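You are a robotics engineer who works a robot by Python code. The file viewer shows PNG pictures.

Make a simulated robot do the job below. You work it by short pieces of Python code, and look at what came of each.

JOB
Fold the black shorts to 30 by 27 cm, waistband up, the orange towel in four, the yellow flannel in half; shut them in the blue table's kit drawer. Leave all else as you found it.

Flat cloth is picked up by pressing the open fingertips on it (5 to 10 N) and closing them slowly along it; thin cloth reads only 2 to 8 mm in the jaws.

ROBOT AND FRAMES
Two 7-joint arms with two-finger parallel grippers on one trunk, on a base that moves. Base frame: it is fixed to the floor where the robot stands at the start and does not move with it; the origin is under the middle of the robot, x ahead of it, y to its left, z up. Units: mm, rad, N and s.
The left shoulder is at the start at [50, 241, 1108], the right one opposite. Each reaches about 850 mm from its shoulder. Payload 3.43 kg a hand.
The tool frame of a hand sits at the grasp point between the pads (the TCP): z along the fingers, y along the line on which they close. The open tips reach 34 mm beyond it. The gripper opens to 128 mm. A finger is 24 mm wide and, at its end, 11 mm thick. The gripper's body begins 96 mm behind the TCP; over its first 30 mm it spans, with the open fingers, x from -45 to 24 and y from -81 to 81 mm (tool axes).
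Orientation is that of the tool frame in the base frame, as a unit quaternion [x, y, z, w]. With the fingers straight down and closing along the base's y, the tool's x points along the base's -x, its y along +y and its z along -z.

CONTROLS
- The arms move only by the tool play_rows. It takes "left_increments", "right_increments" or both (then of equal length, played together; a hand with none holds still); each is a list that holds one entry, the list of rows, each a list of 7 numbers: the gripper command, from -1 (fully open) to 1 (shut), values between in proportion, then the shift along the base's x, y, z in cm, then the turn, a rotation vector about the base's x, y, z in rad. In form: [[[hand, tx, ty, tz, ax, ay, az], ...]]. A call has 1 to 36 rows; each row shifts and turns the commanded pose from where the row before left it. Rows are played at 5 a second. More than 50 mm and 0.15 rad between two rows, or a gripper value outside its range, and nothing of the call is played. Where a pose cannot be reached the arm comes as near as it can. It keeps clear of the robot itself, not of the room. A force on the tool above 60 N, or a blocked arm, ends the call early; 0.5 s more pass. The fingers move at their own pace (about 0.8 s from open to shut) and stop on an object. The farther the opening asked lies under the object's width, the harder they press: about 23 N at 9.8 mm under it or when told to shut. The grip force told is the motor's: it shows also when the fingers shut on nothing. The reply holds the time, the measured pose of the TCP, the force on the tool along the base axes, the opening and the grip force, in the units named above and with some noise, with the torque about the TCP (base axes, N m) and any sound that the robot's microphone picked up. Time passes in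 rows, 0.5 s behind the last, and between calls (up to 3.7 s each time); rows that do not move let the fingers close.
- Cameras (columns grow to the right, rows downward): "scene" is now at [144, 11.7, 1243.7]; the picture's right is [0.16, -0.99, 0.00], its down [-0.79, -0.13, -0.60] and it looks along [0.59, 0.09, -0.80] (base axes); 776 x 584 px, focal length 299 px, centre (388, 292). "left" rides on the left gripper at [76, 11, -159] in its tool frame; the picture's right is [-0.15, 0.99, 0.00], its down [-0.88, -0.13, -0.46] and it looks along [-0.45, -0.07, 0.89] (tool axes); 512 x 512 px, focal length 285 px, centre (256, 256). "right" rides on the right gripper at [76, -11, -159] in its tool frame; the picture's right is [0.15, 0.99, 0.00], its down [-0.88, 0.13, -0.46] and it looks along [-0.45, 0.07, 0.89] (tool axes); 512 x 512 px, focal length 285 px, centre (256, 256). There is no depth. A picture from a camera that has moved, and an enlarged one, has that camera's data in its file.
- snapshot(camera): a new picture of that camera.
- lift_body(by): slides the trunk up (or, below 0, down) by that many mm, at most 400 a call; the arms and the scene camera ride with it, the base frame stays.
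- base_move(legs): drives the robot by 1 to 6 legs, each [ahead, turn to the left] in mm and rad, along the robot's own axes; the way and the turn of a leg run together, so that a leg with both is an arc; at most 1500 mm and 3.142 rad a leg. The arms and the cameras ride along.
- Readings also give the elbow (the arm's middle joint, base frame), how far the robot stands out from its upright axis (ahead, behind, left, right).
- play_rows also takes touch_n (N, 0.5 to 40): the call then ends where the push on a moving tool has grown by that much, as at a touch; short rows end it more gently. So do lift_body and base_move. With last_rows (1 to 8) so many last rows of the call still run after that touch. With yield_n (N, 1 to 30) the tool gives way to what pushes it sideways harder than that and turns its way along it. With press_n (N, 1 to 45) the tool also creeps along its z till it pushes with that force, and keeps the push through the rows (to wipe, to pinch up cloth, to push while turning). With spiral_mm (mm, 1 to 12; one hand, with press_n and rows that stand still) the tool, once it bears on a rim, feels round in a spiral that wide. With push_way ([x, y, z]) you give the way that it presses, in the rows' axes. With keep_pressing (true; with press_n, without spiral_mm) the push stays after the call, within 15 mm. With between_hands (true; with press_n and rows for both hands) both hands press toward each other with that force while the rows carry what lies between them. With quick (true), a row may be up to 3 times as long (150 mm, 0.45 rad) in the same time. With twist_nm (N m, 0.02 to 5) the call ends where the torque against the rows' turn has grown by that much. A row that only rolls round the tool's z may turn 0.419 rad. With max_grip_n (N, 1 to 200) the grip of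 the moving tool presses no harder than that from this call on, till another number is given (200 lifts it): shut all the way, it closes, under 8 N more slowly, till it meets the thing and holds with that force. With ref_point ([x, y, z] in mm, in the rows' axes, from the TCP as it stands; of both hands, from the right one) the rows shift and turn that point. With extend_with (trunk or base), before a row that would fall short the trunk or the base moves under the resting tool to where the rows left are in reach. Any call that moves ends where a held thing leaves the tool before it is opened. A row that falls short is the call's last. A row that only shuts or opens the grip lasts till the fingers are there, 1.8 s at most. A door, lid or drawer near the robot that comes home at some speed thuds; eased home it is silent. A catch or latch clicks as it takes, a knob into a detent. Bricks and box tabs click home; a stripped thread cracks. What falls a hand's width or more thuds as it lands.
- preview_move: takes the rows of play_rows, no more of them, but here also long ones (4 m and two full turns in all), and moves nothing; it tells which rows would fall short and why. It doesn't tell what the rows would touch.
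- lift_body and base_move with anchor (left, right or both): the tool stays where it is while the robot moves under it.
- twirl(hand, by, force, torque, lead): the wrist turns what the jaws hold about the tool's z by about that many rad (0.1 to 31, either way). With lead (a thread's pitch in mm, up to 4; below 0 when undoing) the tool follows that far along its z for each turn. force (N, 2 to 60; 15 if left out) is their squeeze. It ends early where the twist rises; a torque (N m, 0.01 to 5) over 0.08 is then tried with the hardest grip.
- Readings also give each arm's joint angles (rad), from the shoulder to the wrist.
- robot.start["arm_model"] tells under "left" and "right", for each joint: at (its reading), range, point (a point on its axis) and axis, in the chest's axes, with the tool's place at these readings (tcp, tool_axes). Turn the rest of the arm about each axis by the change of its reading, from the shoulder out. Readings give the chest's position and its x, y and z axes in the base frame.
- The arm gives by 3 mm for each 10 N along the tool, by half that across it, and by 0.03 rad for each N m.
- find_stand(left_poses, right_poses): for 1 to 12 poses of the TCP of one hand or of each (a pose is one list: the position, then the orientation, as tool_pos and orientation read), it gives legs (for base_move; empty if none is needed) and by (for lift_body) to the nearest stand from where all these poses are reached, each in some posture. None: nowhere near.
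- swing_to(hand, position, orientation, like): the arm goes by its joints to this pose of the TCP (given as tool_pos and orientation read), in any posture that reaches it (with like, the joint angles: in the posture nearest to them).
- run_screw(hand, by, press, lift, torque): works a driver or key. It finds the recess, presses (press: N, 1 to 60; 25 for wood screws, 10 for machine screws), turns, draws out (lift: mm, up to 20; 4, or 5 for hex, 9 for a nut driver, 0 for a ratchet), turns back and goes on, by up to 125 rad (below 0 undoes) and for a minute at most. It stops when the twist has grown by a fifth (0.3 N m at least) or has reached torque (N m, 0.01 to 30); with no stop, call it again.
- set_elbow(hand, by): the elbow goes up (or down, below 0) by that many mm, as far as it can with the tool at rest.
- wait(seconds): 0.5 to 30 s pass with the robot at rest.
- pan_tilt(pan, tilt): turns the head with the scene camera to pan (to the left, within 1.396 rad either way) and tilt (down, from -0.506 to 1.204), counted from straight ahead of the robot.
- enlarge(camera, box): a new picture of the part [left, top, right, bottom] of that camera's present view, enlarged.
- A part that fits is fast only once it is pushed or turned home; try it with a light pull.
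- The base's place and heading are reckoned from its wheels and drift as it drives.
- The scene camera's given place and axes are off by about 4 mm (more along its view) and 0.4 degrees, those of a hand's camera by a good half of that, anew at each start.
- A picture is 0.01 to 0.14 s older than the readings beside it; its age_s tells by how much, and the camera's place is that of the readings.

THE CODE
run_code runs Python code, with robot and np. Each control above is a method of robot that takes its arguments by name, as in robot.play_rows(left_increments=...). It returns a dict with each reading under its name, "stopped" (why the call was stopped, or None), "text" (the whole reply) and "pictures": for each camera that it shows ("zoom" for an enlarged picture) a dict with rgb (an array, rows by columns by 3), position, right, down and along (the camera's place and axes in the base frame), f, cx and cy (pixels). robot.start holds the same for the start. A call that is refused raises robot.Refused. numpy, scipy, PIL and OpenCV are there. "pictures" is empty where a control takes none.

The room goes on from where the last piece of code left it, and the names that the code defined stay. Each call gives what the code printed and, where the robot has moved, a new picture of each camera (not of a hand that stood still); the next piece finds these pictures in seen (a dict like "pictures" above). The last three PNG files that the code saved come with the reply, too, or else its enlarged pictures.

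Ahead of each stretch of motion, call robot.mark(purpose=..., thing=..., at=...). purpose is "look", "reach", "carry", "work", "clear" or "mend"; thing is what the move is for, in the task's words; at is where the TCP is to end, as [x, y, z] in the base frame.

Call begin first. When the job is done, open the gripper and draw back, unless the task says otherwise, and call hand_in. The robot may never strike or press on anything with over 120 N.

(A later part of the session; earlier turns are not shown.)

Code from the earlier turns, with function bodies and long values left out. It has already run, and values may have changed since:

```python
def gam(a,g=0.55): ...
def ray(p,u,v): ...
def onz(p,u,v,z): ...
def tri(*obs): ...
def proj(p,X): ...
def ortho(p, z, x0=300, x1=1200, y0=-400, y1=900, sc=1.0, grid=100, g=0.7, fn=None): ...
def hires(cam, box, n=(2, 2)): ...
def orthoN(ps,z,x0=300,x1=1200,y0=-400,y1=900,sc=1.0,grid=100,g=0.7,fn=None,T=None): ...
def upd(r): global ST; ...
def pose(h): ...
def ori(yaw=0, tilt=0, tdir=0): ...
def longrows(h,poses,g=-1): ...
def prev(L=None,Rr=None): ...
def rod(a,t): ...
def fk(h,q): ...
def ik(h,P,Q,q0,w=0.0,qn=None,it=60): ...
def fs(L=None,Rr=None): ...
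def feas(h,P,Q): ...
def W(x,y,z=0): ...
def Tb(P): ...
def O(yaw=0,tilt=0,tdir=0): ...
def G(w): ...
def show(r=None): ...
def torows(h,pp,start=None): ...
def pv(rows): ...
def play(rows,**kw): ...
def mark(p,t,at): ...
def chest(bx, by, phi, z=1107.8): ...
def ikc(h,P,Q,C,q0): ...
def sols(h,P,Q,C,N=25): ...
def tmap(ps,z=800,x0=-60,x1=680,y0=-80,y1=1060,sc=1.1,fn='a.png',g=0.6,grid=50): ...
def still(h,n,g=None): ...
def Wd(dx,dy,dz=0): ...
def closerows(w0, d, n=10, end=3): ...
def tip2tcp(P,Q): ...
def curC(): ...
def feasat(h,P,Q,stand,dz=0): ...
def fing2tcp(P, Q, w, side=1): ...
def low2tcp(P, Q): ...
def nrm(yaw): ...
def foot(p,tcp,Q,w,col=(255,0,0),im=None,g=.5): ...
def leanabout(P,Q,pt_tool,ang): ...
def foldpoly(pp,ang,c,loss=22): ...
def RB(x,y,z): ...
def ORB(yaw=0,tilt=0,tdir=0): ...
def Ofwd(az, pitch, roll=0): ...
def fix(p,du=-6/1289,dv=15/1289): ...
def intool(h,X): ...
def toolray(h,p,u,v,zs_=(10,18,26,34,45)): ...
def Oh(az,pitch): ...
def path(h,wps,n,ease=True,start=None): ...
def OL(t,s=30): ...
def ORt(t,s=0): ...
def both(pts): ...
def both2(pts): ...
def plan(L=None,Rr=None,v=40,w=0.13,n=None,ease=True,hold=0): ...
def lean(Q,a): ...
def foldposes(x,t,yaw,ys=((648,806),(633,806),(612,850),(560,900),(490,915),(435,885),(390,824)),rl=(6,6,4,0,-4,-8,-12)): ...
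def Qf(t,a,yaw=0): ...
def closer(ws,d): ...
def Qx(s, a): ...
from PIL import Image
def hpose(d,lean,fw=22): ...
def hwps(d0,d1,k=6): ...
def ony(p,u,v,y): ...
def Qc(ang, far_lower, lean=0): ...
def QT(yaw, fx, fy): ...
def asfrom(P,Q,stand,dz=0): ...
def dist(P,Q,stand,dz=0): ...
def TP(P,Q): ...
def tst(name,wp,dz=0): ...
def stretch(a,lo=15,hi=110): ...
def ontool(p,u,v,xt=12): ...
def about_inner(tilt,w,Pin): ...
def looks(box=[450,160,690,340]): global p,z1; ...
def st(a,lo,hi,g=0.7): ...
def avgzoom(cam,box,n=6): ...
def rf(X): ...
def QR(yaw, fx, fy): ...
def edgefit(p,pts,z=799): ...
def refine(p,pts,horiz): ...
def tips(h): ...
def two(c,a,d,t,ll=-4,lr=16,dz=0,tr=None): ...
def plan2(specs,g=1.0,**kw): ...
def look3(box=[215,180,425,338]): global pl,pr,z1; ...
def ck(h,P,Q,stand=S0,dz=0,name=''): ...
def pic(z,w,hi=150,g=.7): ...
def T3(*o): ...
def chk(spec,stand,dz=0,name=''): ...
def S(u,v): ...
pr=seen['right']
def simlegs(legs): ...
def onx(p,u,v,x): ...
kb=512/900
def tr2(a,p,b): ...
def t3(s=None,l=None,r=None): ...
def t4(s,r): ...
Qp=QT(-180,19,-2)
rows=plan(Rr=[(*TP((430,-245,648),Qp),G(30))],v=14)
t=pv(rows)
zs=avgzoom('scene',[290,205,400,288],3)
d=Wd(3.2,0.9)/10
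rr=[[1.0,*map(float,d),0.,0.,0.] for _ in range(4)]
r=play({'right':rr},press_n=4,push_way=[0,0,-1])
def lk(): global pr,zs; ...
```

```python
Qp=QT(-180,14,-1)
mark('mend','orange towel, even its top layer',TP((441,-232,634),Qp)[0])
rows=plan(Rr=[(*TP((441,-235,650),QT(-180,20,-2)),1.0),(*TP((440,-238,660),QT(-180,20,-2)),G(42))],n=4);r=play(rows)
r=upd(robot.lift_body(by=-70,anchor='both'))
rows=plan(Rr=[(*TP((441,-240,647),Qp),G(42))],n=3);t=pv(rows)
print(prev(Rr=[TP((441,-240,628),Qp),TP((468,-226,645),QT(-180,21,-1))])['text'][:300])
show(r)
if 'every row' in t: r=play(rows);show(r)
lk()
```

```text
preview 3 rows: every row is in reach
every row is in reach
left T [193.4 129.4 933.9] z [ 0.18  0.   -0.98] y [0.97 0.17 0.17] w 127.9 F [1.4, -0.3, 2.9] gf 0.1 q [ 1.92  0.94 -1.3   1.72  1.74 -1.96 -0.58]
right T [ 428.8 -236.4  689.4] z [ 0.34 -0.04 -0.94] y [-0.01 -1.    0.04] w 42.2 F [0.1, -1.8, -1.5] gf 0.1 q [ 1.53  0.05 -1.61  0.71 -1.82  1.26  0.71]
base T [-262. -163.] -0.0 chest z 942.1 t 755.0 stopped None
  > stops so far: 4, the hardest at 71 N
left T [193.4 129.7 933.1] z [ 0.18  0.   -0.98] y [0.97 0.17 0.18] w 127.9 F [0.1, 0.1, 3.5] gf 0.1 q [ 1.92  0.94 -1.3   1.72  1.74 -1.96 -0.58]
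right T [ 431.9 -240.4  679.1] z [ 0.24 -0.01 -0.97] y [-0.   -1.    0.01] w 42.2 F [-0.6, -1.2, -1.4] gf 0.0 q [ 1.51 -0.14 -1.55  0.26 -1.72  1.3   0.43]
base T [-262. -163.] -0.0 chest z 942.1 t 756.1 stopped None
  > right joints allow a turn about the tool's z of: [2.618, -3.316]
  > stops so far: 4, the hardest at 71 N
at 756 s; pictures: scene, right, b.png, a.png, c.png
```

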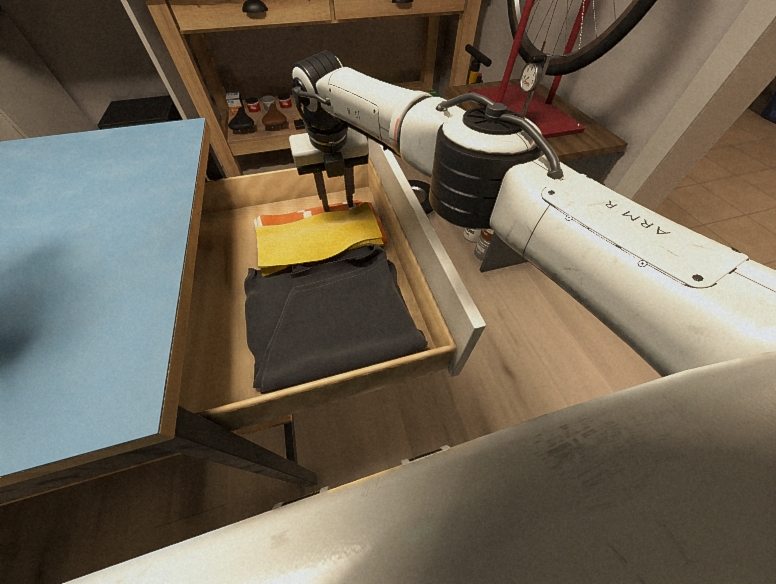

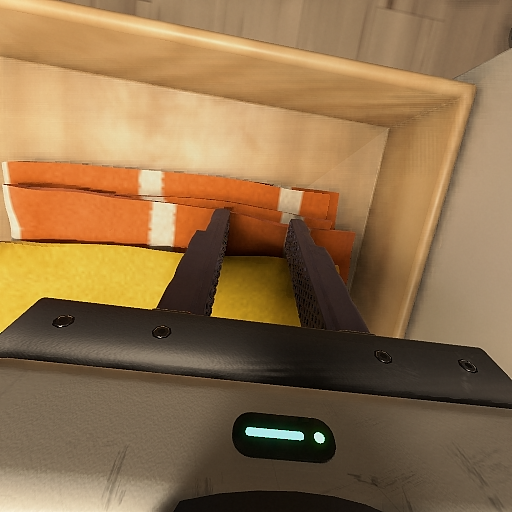

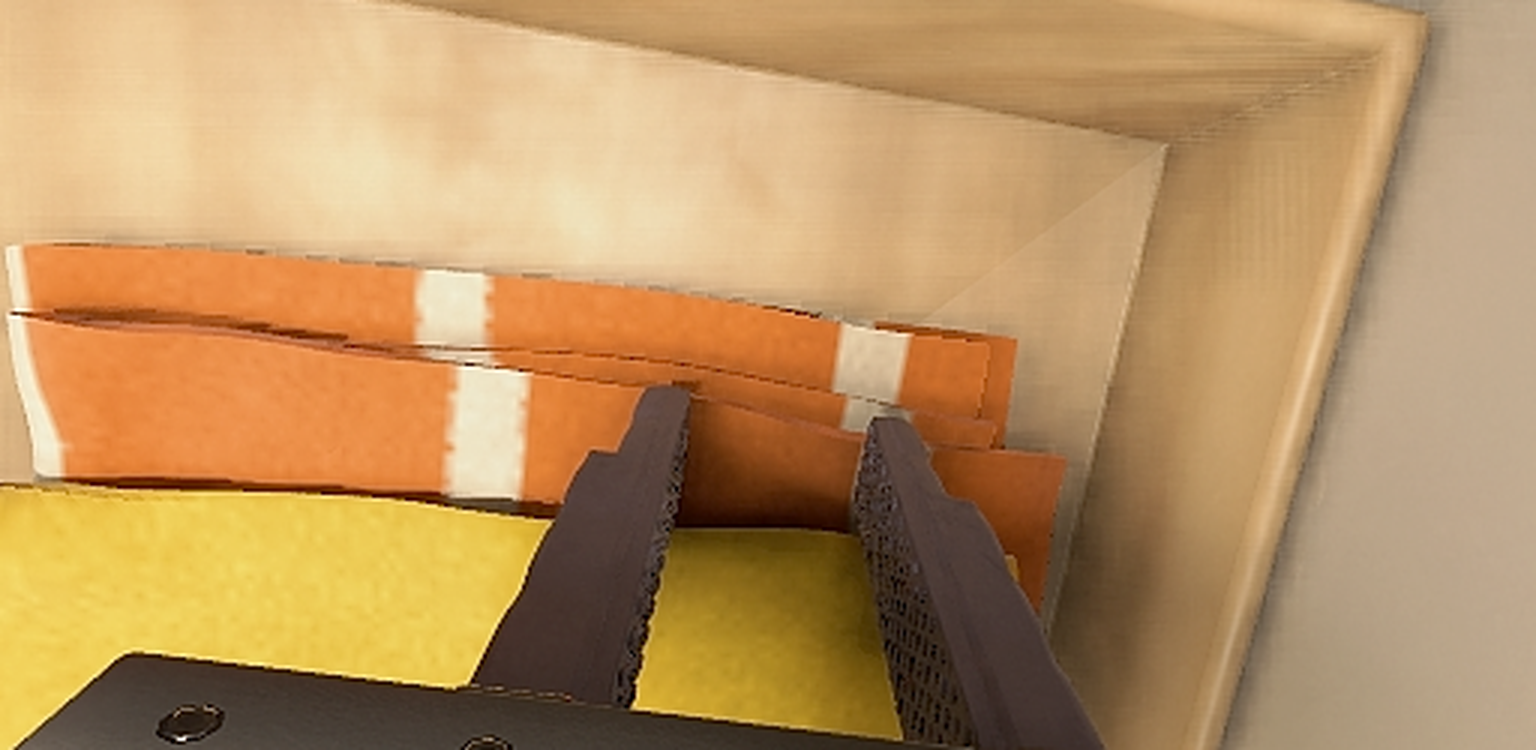

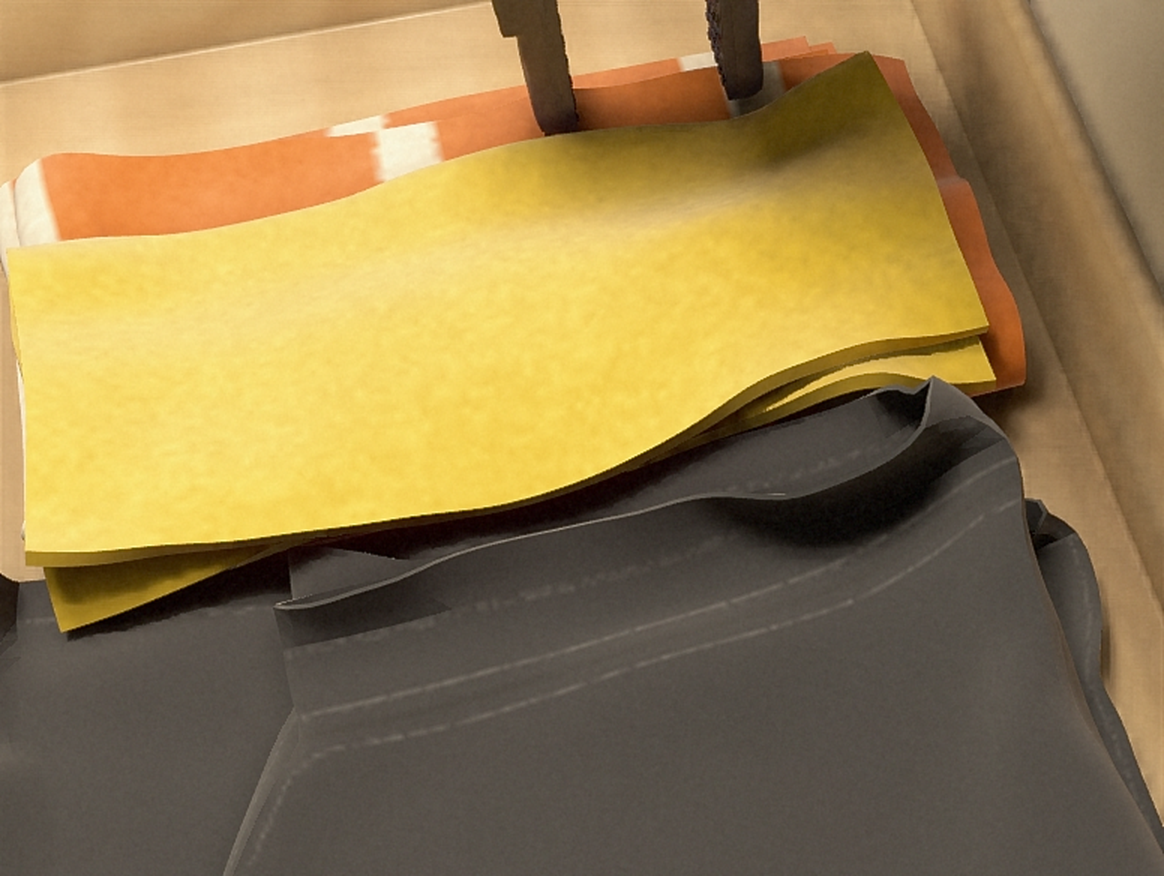

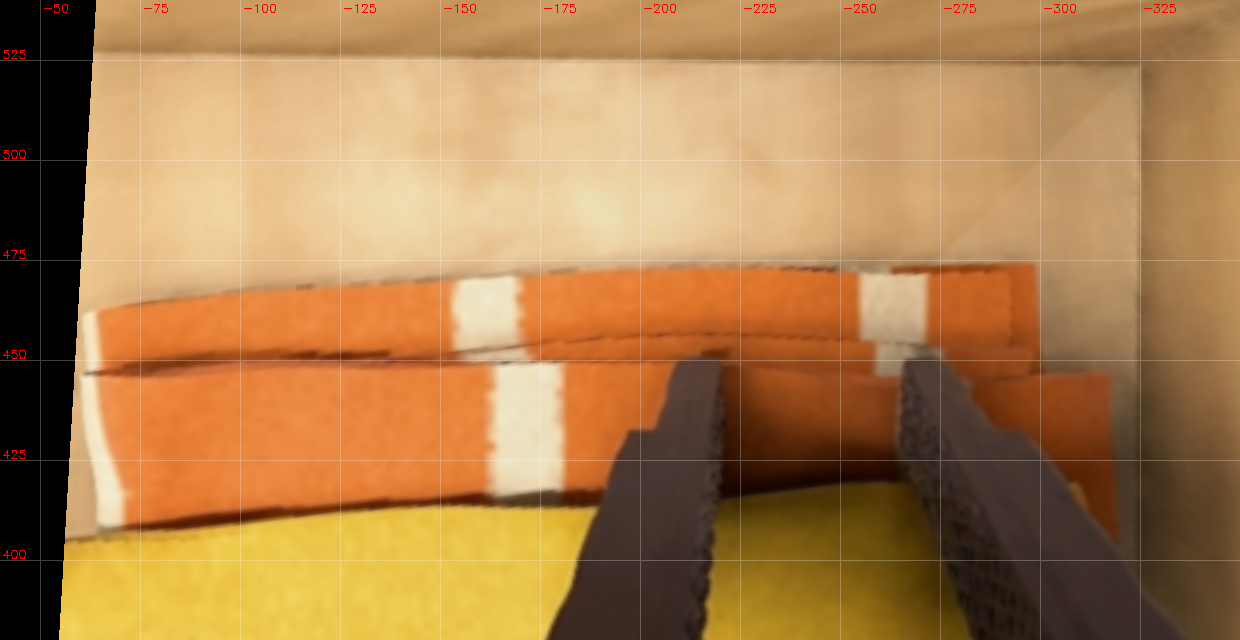

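```python
rr=[[G(42),*map(float,(Wd(-2.5,0)+np.array([0,0,-3]))/10),0.,0.,0.] for _ in range(2)]+still('right',6,G(42))+closer([37,32,27,22,16,9],(0,6))
r=play({'right':rr},press_n=6,push_way=[0,0,-1]);show(r);print(tips('right'))
def lk():
    global pr,zs
    pr=robot.snapshot(camera='right')['pictures']['right']
    Image.fromarray(gam(pr['rgb'],.8)[80:330]).resize((1536,750),Image.LANCZOS).save('b.png')
    zs=avgzoom('scene',[245,175,405,295],3);Image.fromarray(st(zs['rgb'],0,230,.8)).resize((1164,876),Image.LANCZOS).save('a.png')
    tmap([pr],z=638,x0=380,x1=540,y0=-350,y1=-40,sc=4,fn='c.png',g=0.9,grid=25)
lk()
```

```text
left T [192.9 129.6 933.5] z [ 0.18  0.   -0.98] y [0.97 0.17 0.18] w 127.9 F [-0.1, 0.1, 3.4] gf 0.1 q [ 1.92  0.94 -1.3   1.72  1.74 -1.96 -0.58]
right T [ 427.8 -235.6  665.7] z [ 0.24 -0.02 -0.97] y [-0.   -1.    0.02] w 7.4 F [0.3, -3.4, 5.9] gf 3.4 q [ 1.49 -0.14 -1.56  0.3  -1.74  1.29  0.46]
base T [-262. -163.] -0.0 chest z 942.1 t 765.0 stopped None
  > right joints allow a turn about the tool's z of: [2.443, -3.491]
  > stops so far: 4, the hardest at 71 N
[[436.0, -239.9, 632.8], [436.0, -232.5, 632.6]]
at 765 s; pictures: scene, right, b.png, a.png, c.png
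```

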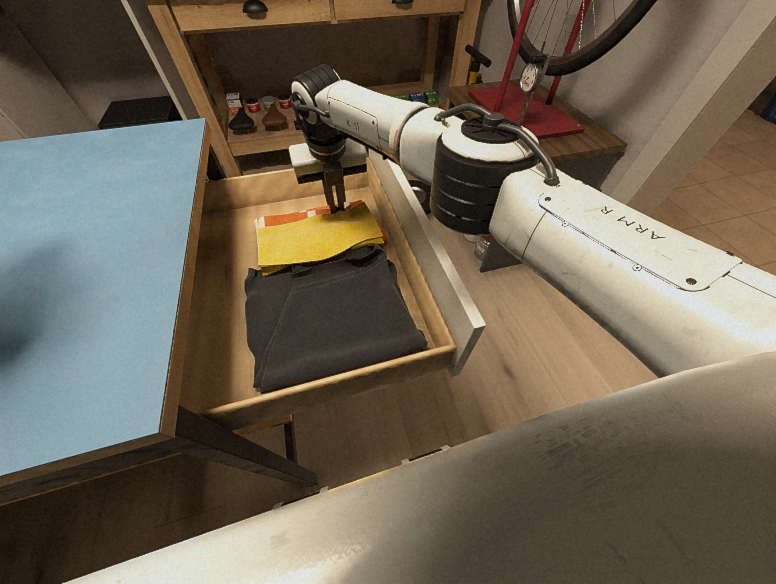

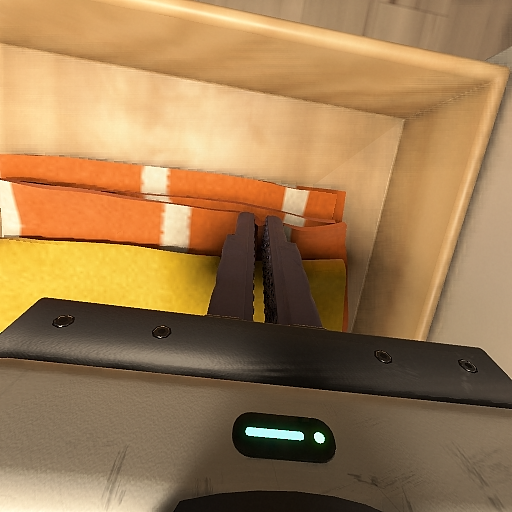

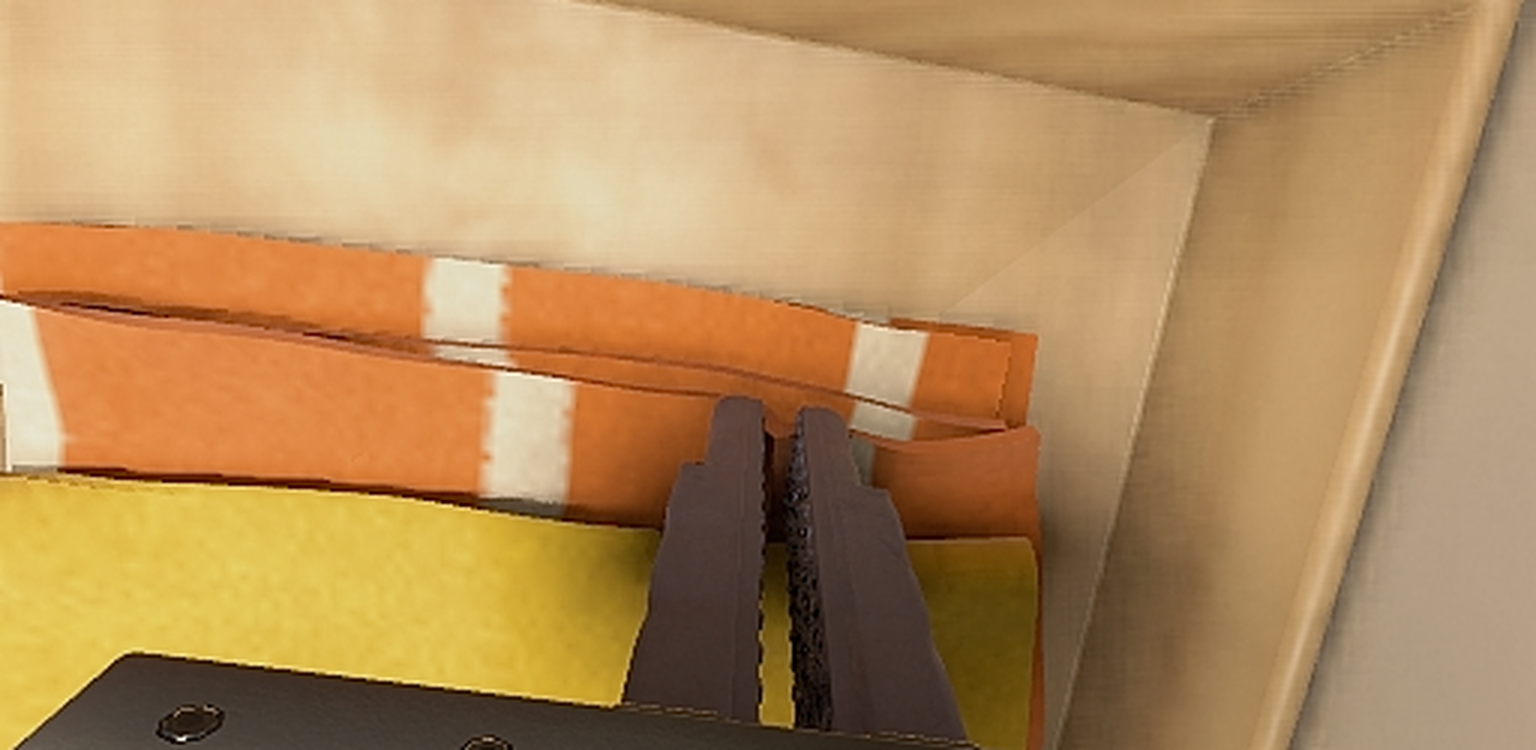

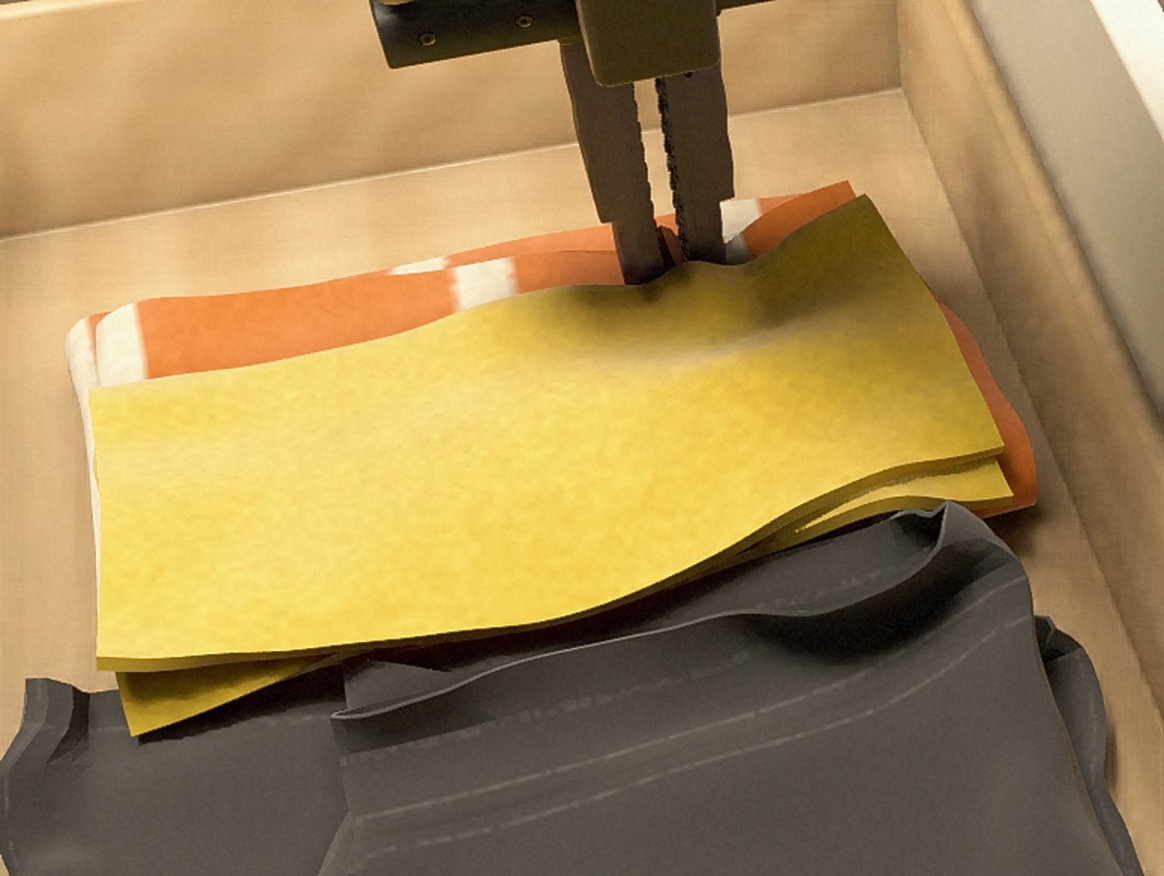

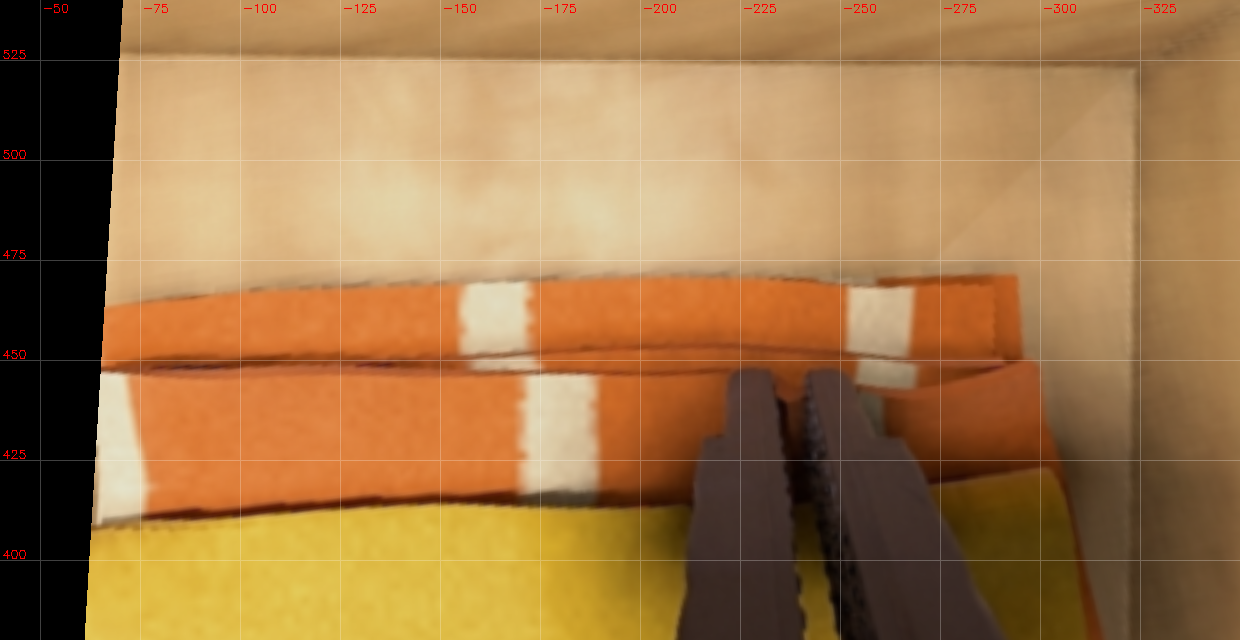

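```python
mark('mend','orange towel, even its top layer',TP((458,-222,645),QT(-180,21,-1))[0])
rows=plan(Rr=[(*TP((437,-235,643),QT(-180,15,-1)),1.0),(*TP((447,-229,647),QT(-180,18,-1)),1.0),(*TP((456,-224,646),QT(-180,21,-1)),1.0)],v=6)
rows['right']=still('right',2,1.0)+rows['right']
t=pv(rows)
if 'every row' in t: r=play(rows);show(r);print(tips('right'))
lk()
```

```text
preview 10 rows: every row is in reach
left T [193.4 129.7 933.1] z [ 0.18  0.   -0.98] y [0.97 0.17 0.18] w 127.9 F [0.3, 1.0, 3.8] gf 0.0 q [ 1.92  0.94 -1.3   1.72  1.74 -1.96 -0.58]
right T [ 442.8 -221.9  674.2] z [ 0.36 -0.02 -0.93] y [ 0.   -1.    0.02] w 4.6 F [-1.7, -1.7, -2.8] gf 23.0 q [ 1.5  -0.06 -1.61  0.51 -1.8   1.2   0.62]
base T [-262. -163.] -0.0 chest z 942.1 t 767.3 stopped None
  > right joints allow a turn about the tool's z of: [2.443, -3.491]
  > stops so far: 4, the hardest at 71 N
[[455.0, -224.8, 642.5], [455.0, -220.2, 642.4]]
at 767 s; pictures: scene, right, b.png, a.png, c.png
```

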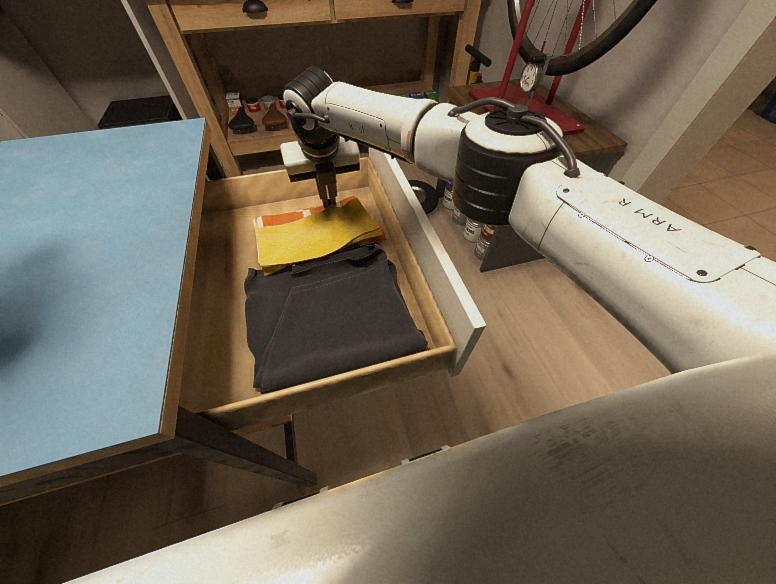

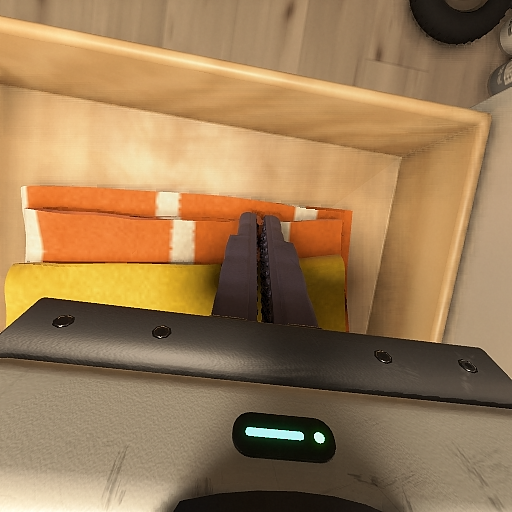

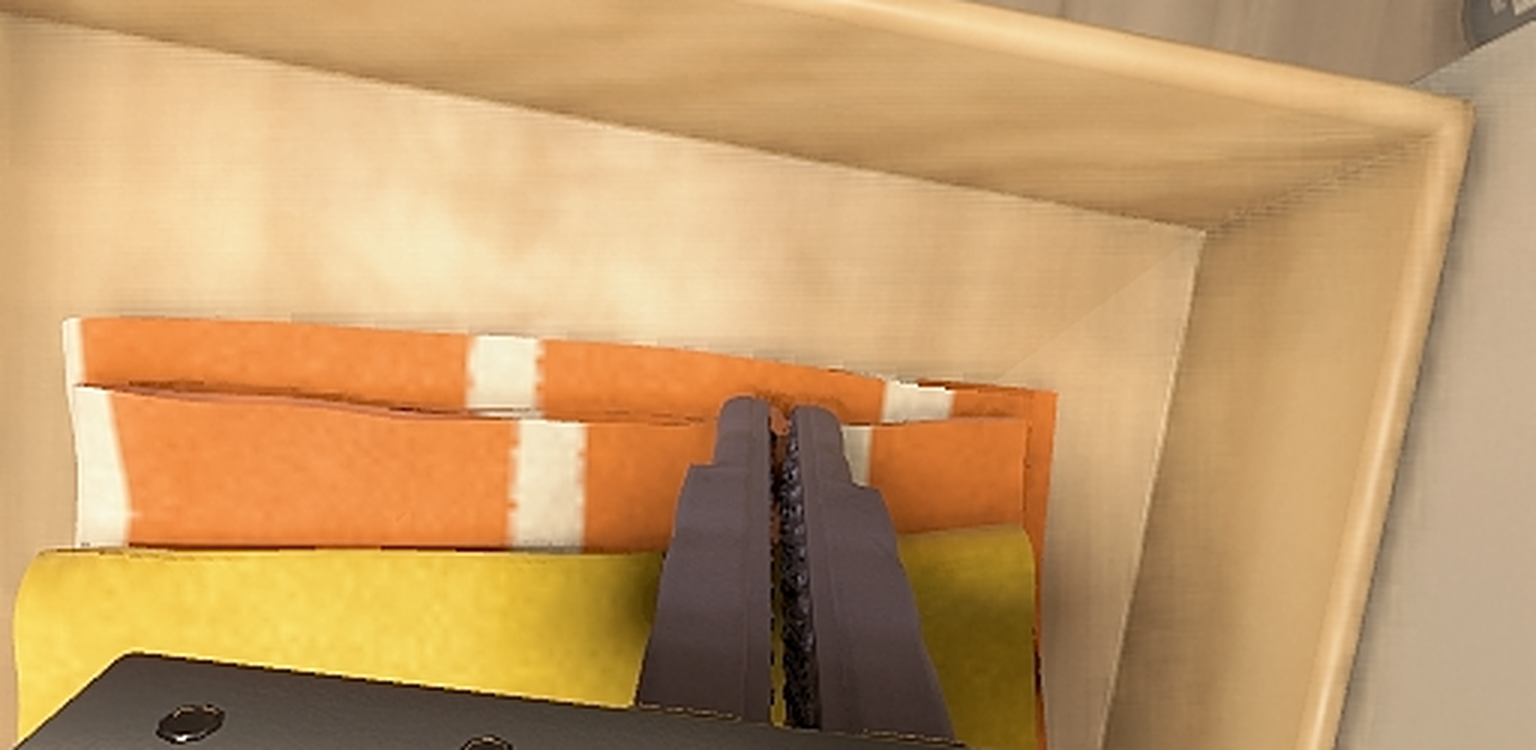

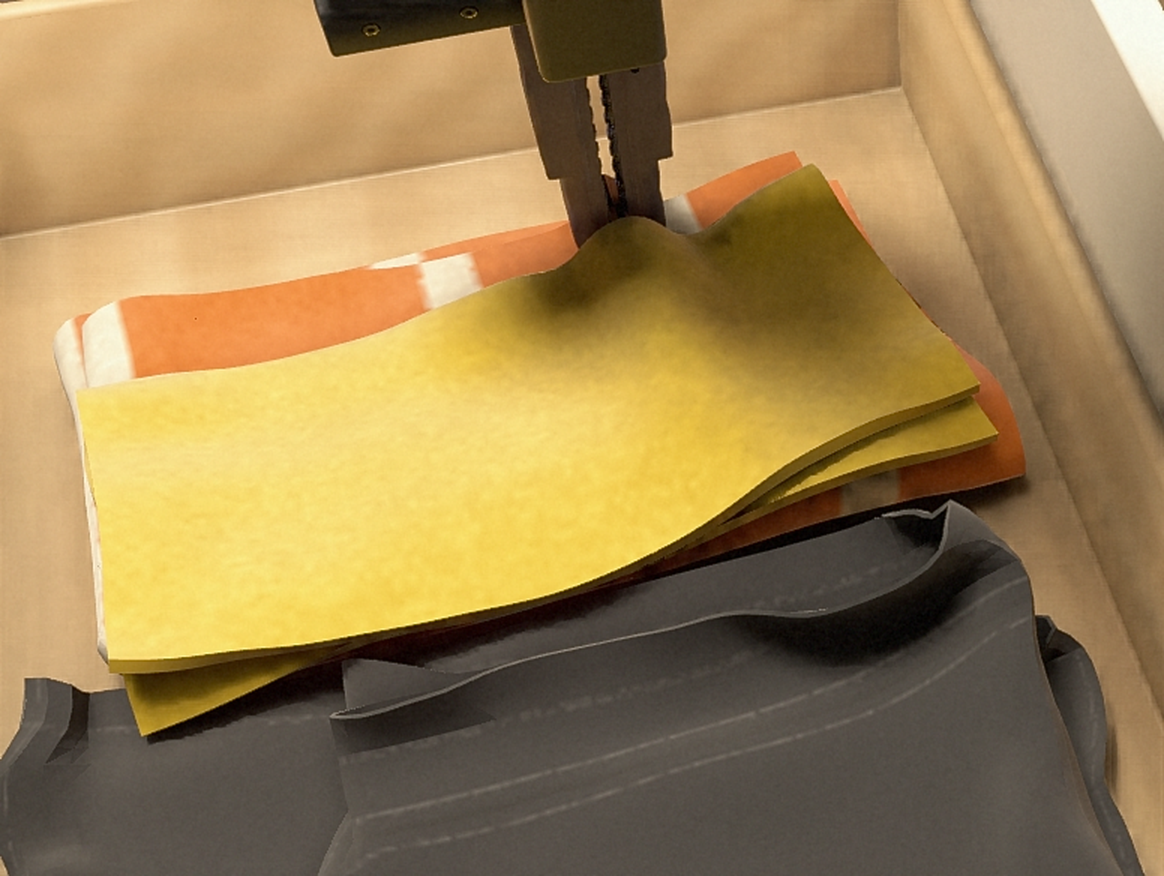

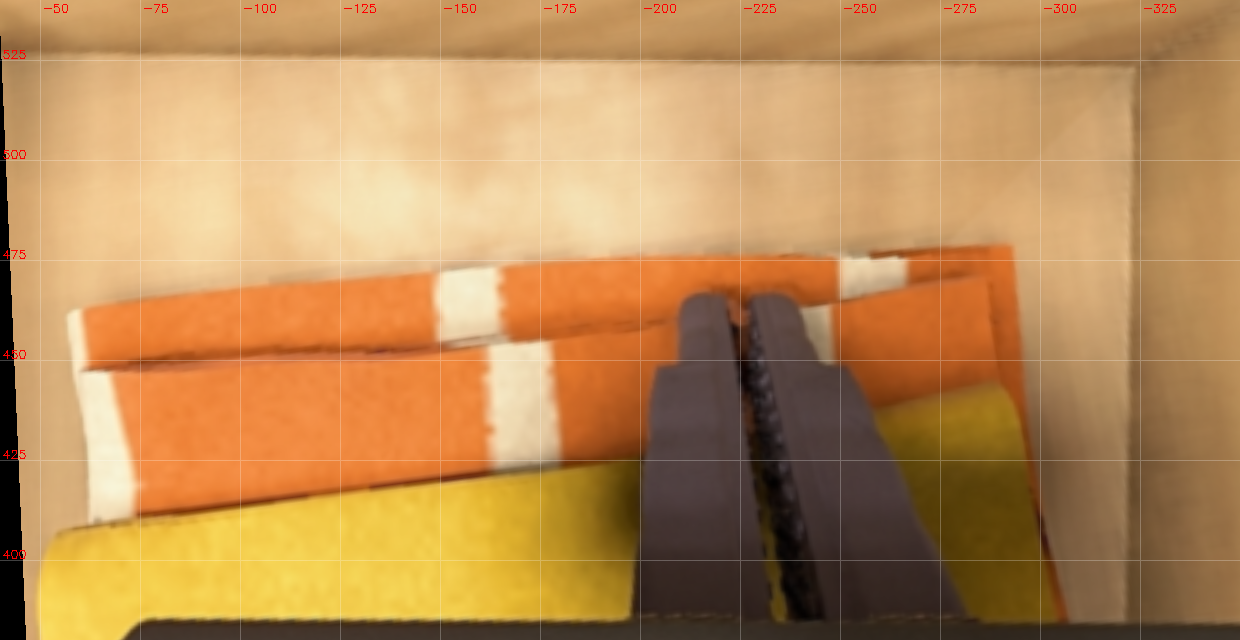

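```python
Qe=QT(-180,23,-1)
rows=plan(Rr=[(*TP((463,-219,645),QT(-180,22,-1)),1.0),(*TP((468,-216,642),Qe),1.0)],n=4);t=pv(rows)
if 'every row' in t:
    r=play(rows)
    mark('clear','orange towel',TP((440,-235,730),QT(-180,23,-2))[0])
    r=play({'right':still('right',1,G(14))+still('right',1,G(24))+still('right',2,G(34))})
    rows=plan(Rr=[(*TP((467,-217,672),Qe),G(34)),(*TP((440,-235,730),QT(-180,23,-2)),G(34))],v=25);t=pv(rows)
    r=play(rows);show(r)
lk()
tmap([pr],z=638,x0=280,x1=540,y0=-350,y1=-30,sc=4,fn='c.png',g=0.9,grid=25)
```

```text
preview 4 rows: every row is in reach
preview 5 rows: every row is in reach
left T [193.4 129.8 932.9] z [ 0.18  0.   -0.98] y [0.97 0.17 0.18] w 127.9 F [0.5, 0.7, 3.6] gf 0.1 q [ 1.92  0.94 -1.3   1.72  1.74 -1.96 -0.58]
right T [ 426.5 -234.   760.9] z [ 0.4  -0.03 -0.92] y [-0.01 -1.    0.03] w 34.3 F [2.3, 2.2, -0.8] gf 0.0 q [ 1.65  0.1  -1.6   0.84 -1.81  1.33  0.78]
base T [-262. -163.] 0.1 chest z 942.1 t 776.0 stopped None
  > right joints allow a turn about the tool's z of: [2.269, -3.665]
  > stops so far: 4, the hardest at 71 N
at 776 s; pictures: scene, right, b.png, a.png, c.png
```

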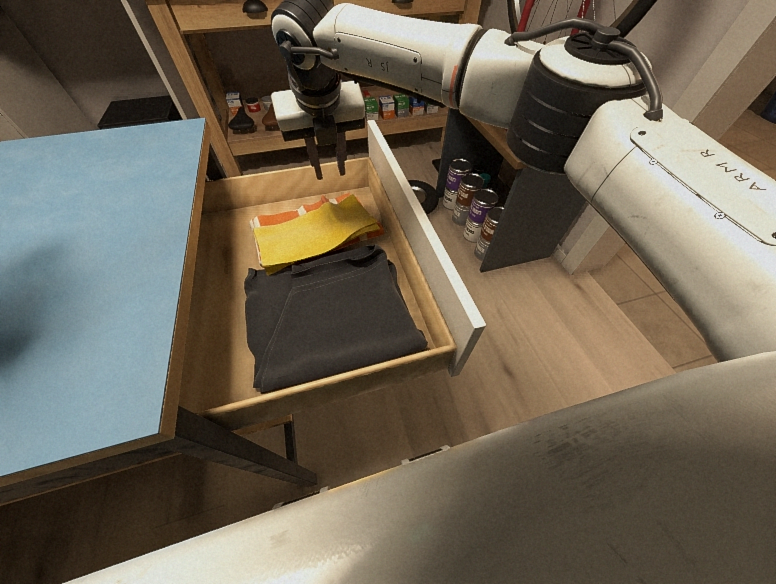

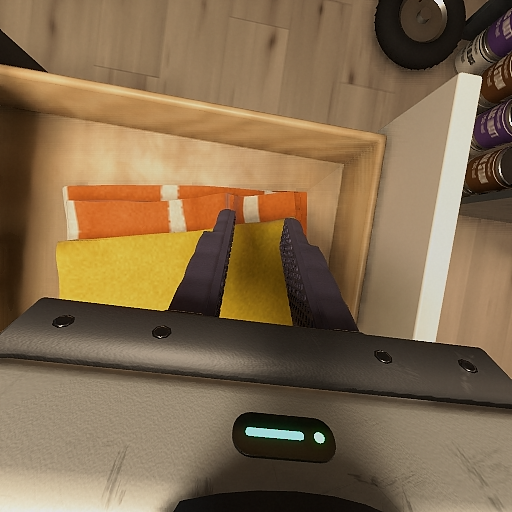

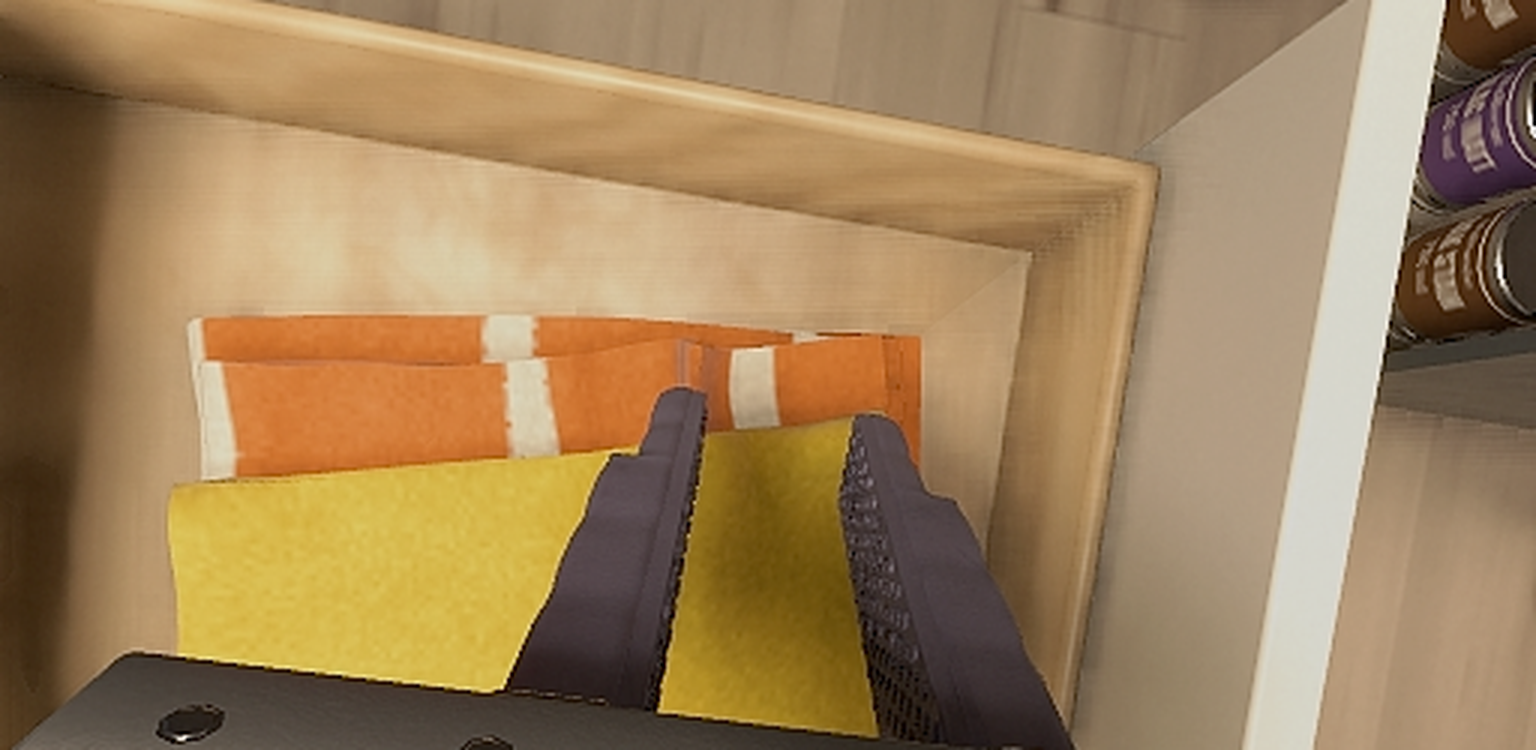

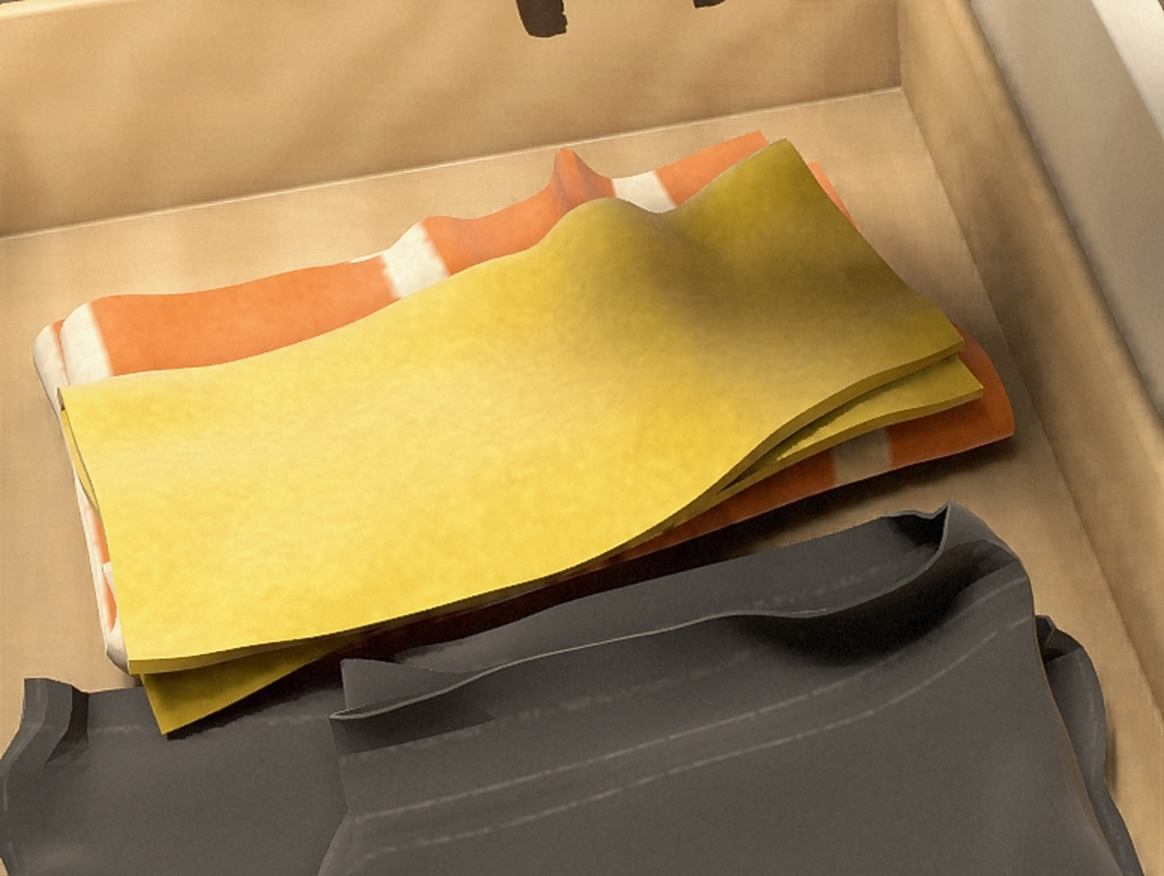

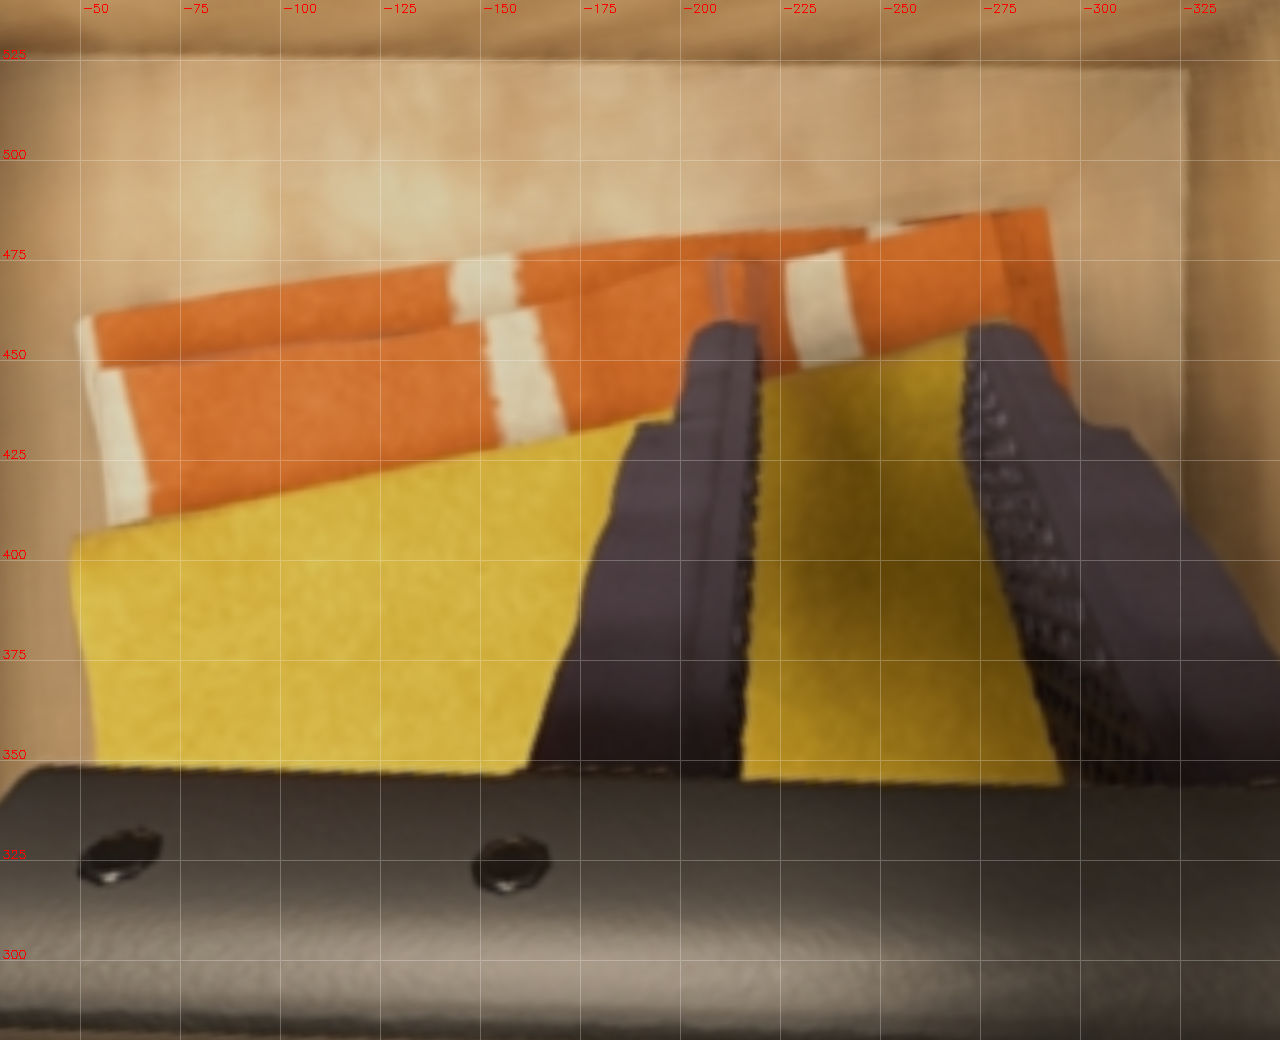

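```python
Qs=QT(-169,24,0)
mark('mend','orange towel, smooth out the ridge',TP((466,-224,634),Qs)[0])
rows=plan(Rr=[(*TP((462,-216,680),Qs),G(34)),(*TP((465,-213,647),Qs),G(34))],v=25);t=pv(rows)
t2=prev(Rr=[TP((465,-213,630),Qs),TP((468,-226,630),Qs)])['text'];print(t2[:300])
if 'every row' in t and 'every row' in t2:
    r=play(rows)
    d=Wd(0.19,-0.98)
    rr=still('right',6,G(34))+[[G(w),*map(float,d*s/10),0.,0.,0.] for w,s in((39,0.3),(44,2),(49,2.5),(54,2.5),(59,2.5),(59,2.5),(59,0.3))]
    r=play({'right':rr},press_n=5,push_way=[0,0,-1]);show(r);print(tips('right'))
lk()
```

```text
preview 5 rows: every row is in reach
every row is in reach
left T [193.  129.8 933.2] z [ 0.18  0.   -0.98] y [0.97 0.17 0.18] w 127.9 F [0.9, 0.8, 3.9] gf 0.0 q [ 1.92  0.94 -1.3   1.72  1.74 -1.96 -0.58]
right T [ 453.7 -224.2  668.4] z [ 0.41  0.01 -0.91] y [ 0.18 -0.98  0.07] w 58.8 F [-0.4, 1.9, 4.4] gf 0.4 q [ 1.48 -0.03 -1.62  0.55 -1.82  1.12  0.45]
base T [-262. -163.] 0.1 chest z 942.1 t 780.4 stopped None
  > right joints allow a turn about the tool's z of: [2.618, -3.316]
  > stops so far: 4, the hardest at 71 N
[[472.9, -252.9, 639.6], [462.4, -195.2, 635.2]]
at 780 s; pictures: scene, right, b.png, a.png, c.png
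```

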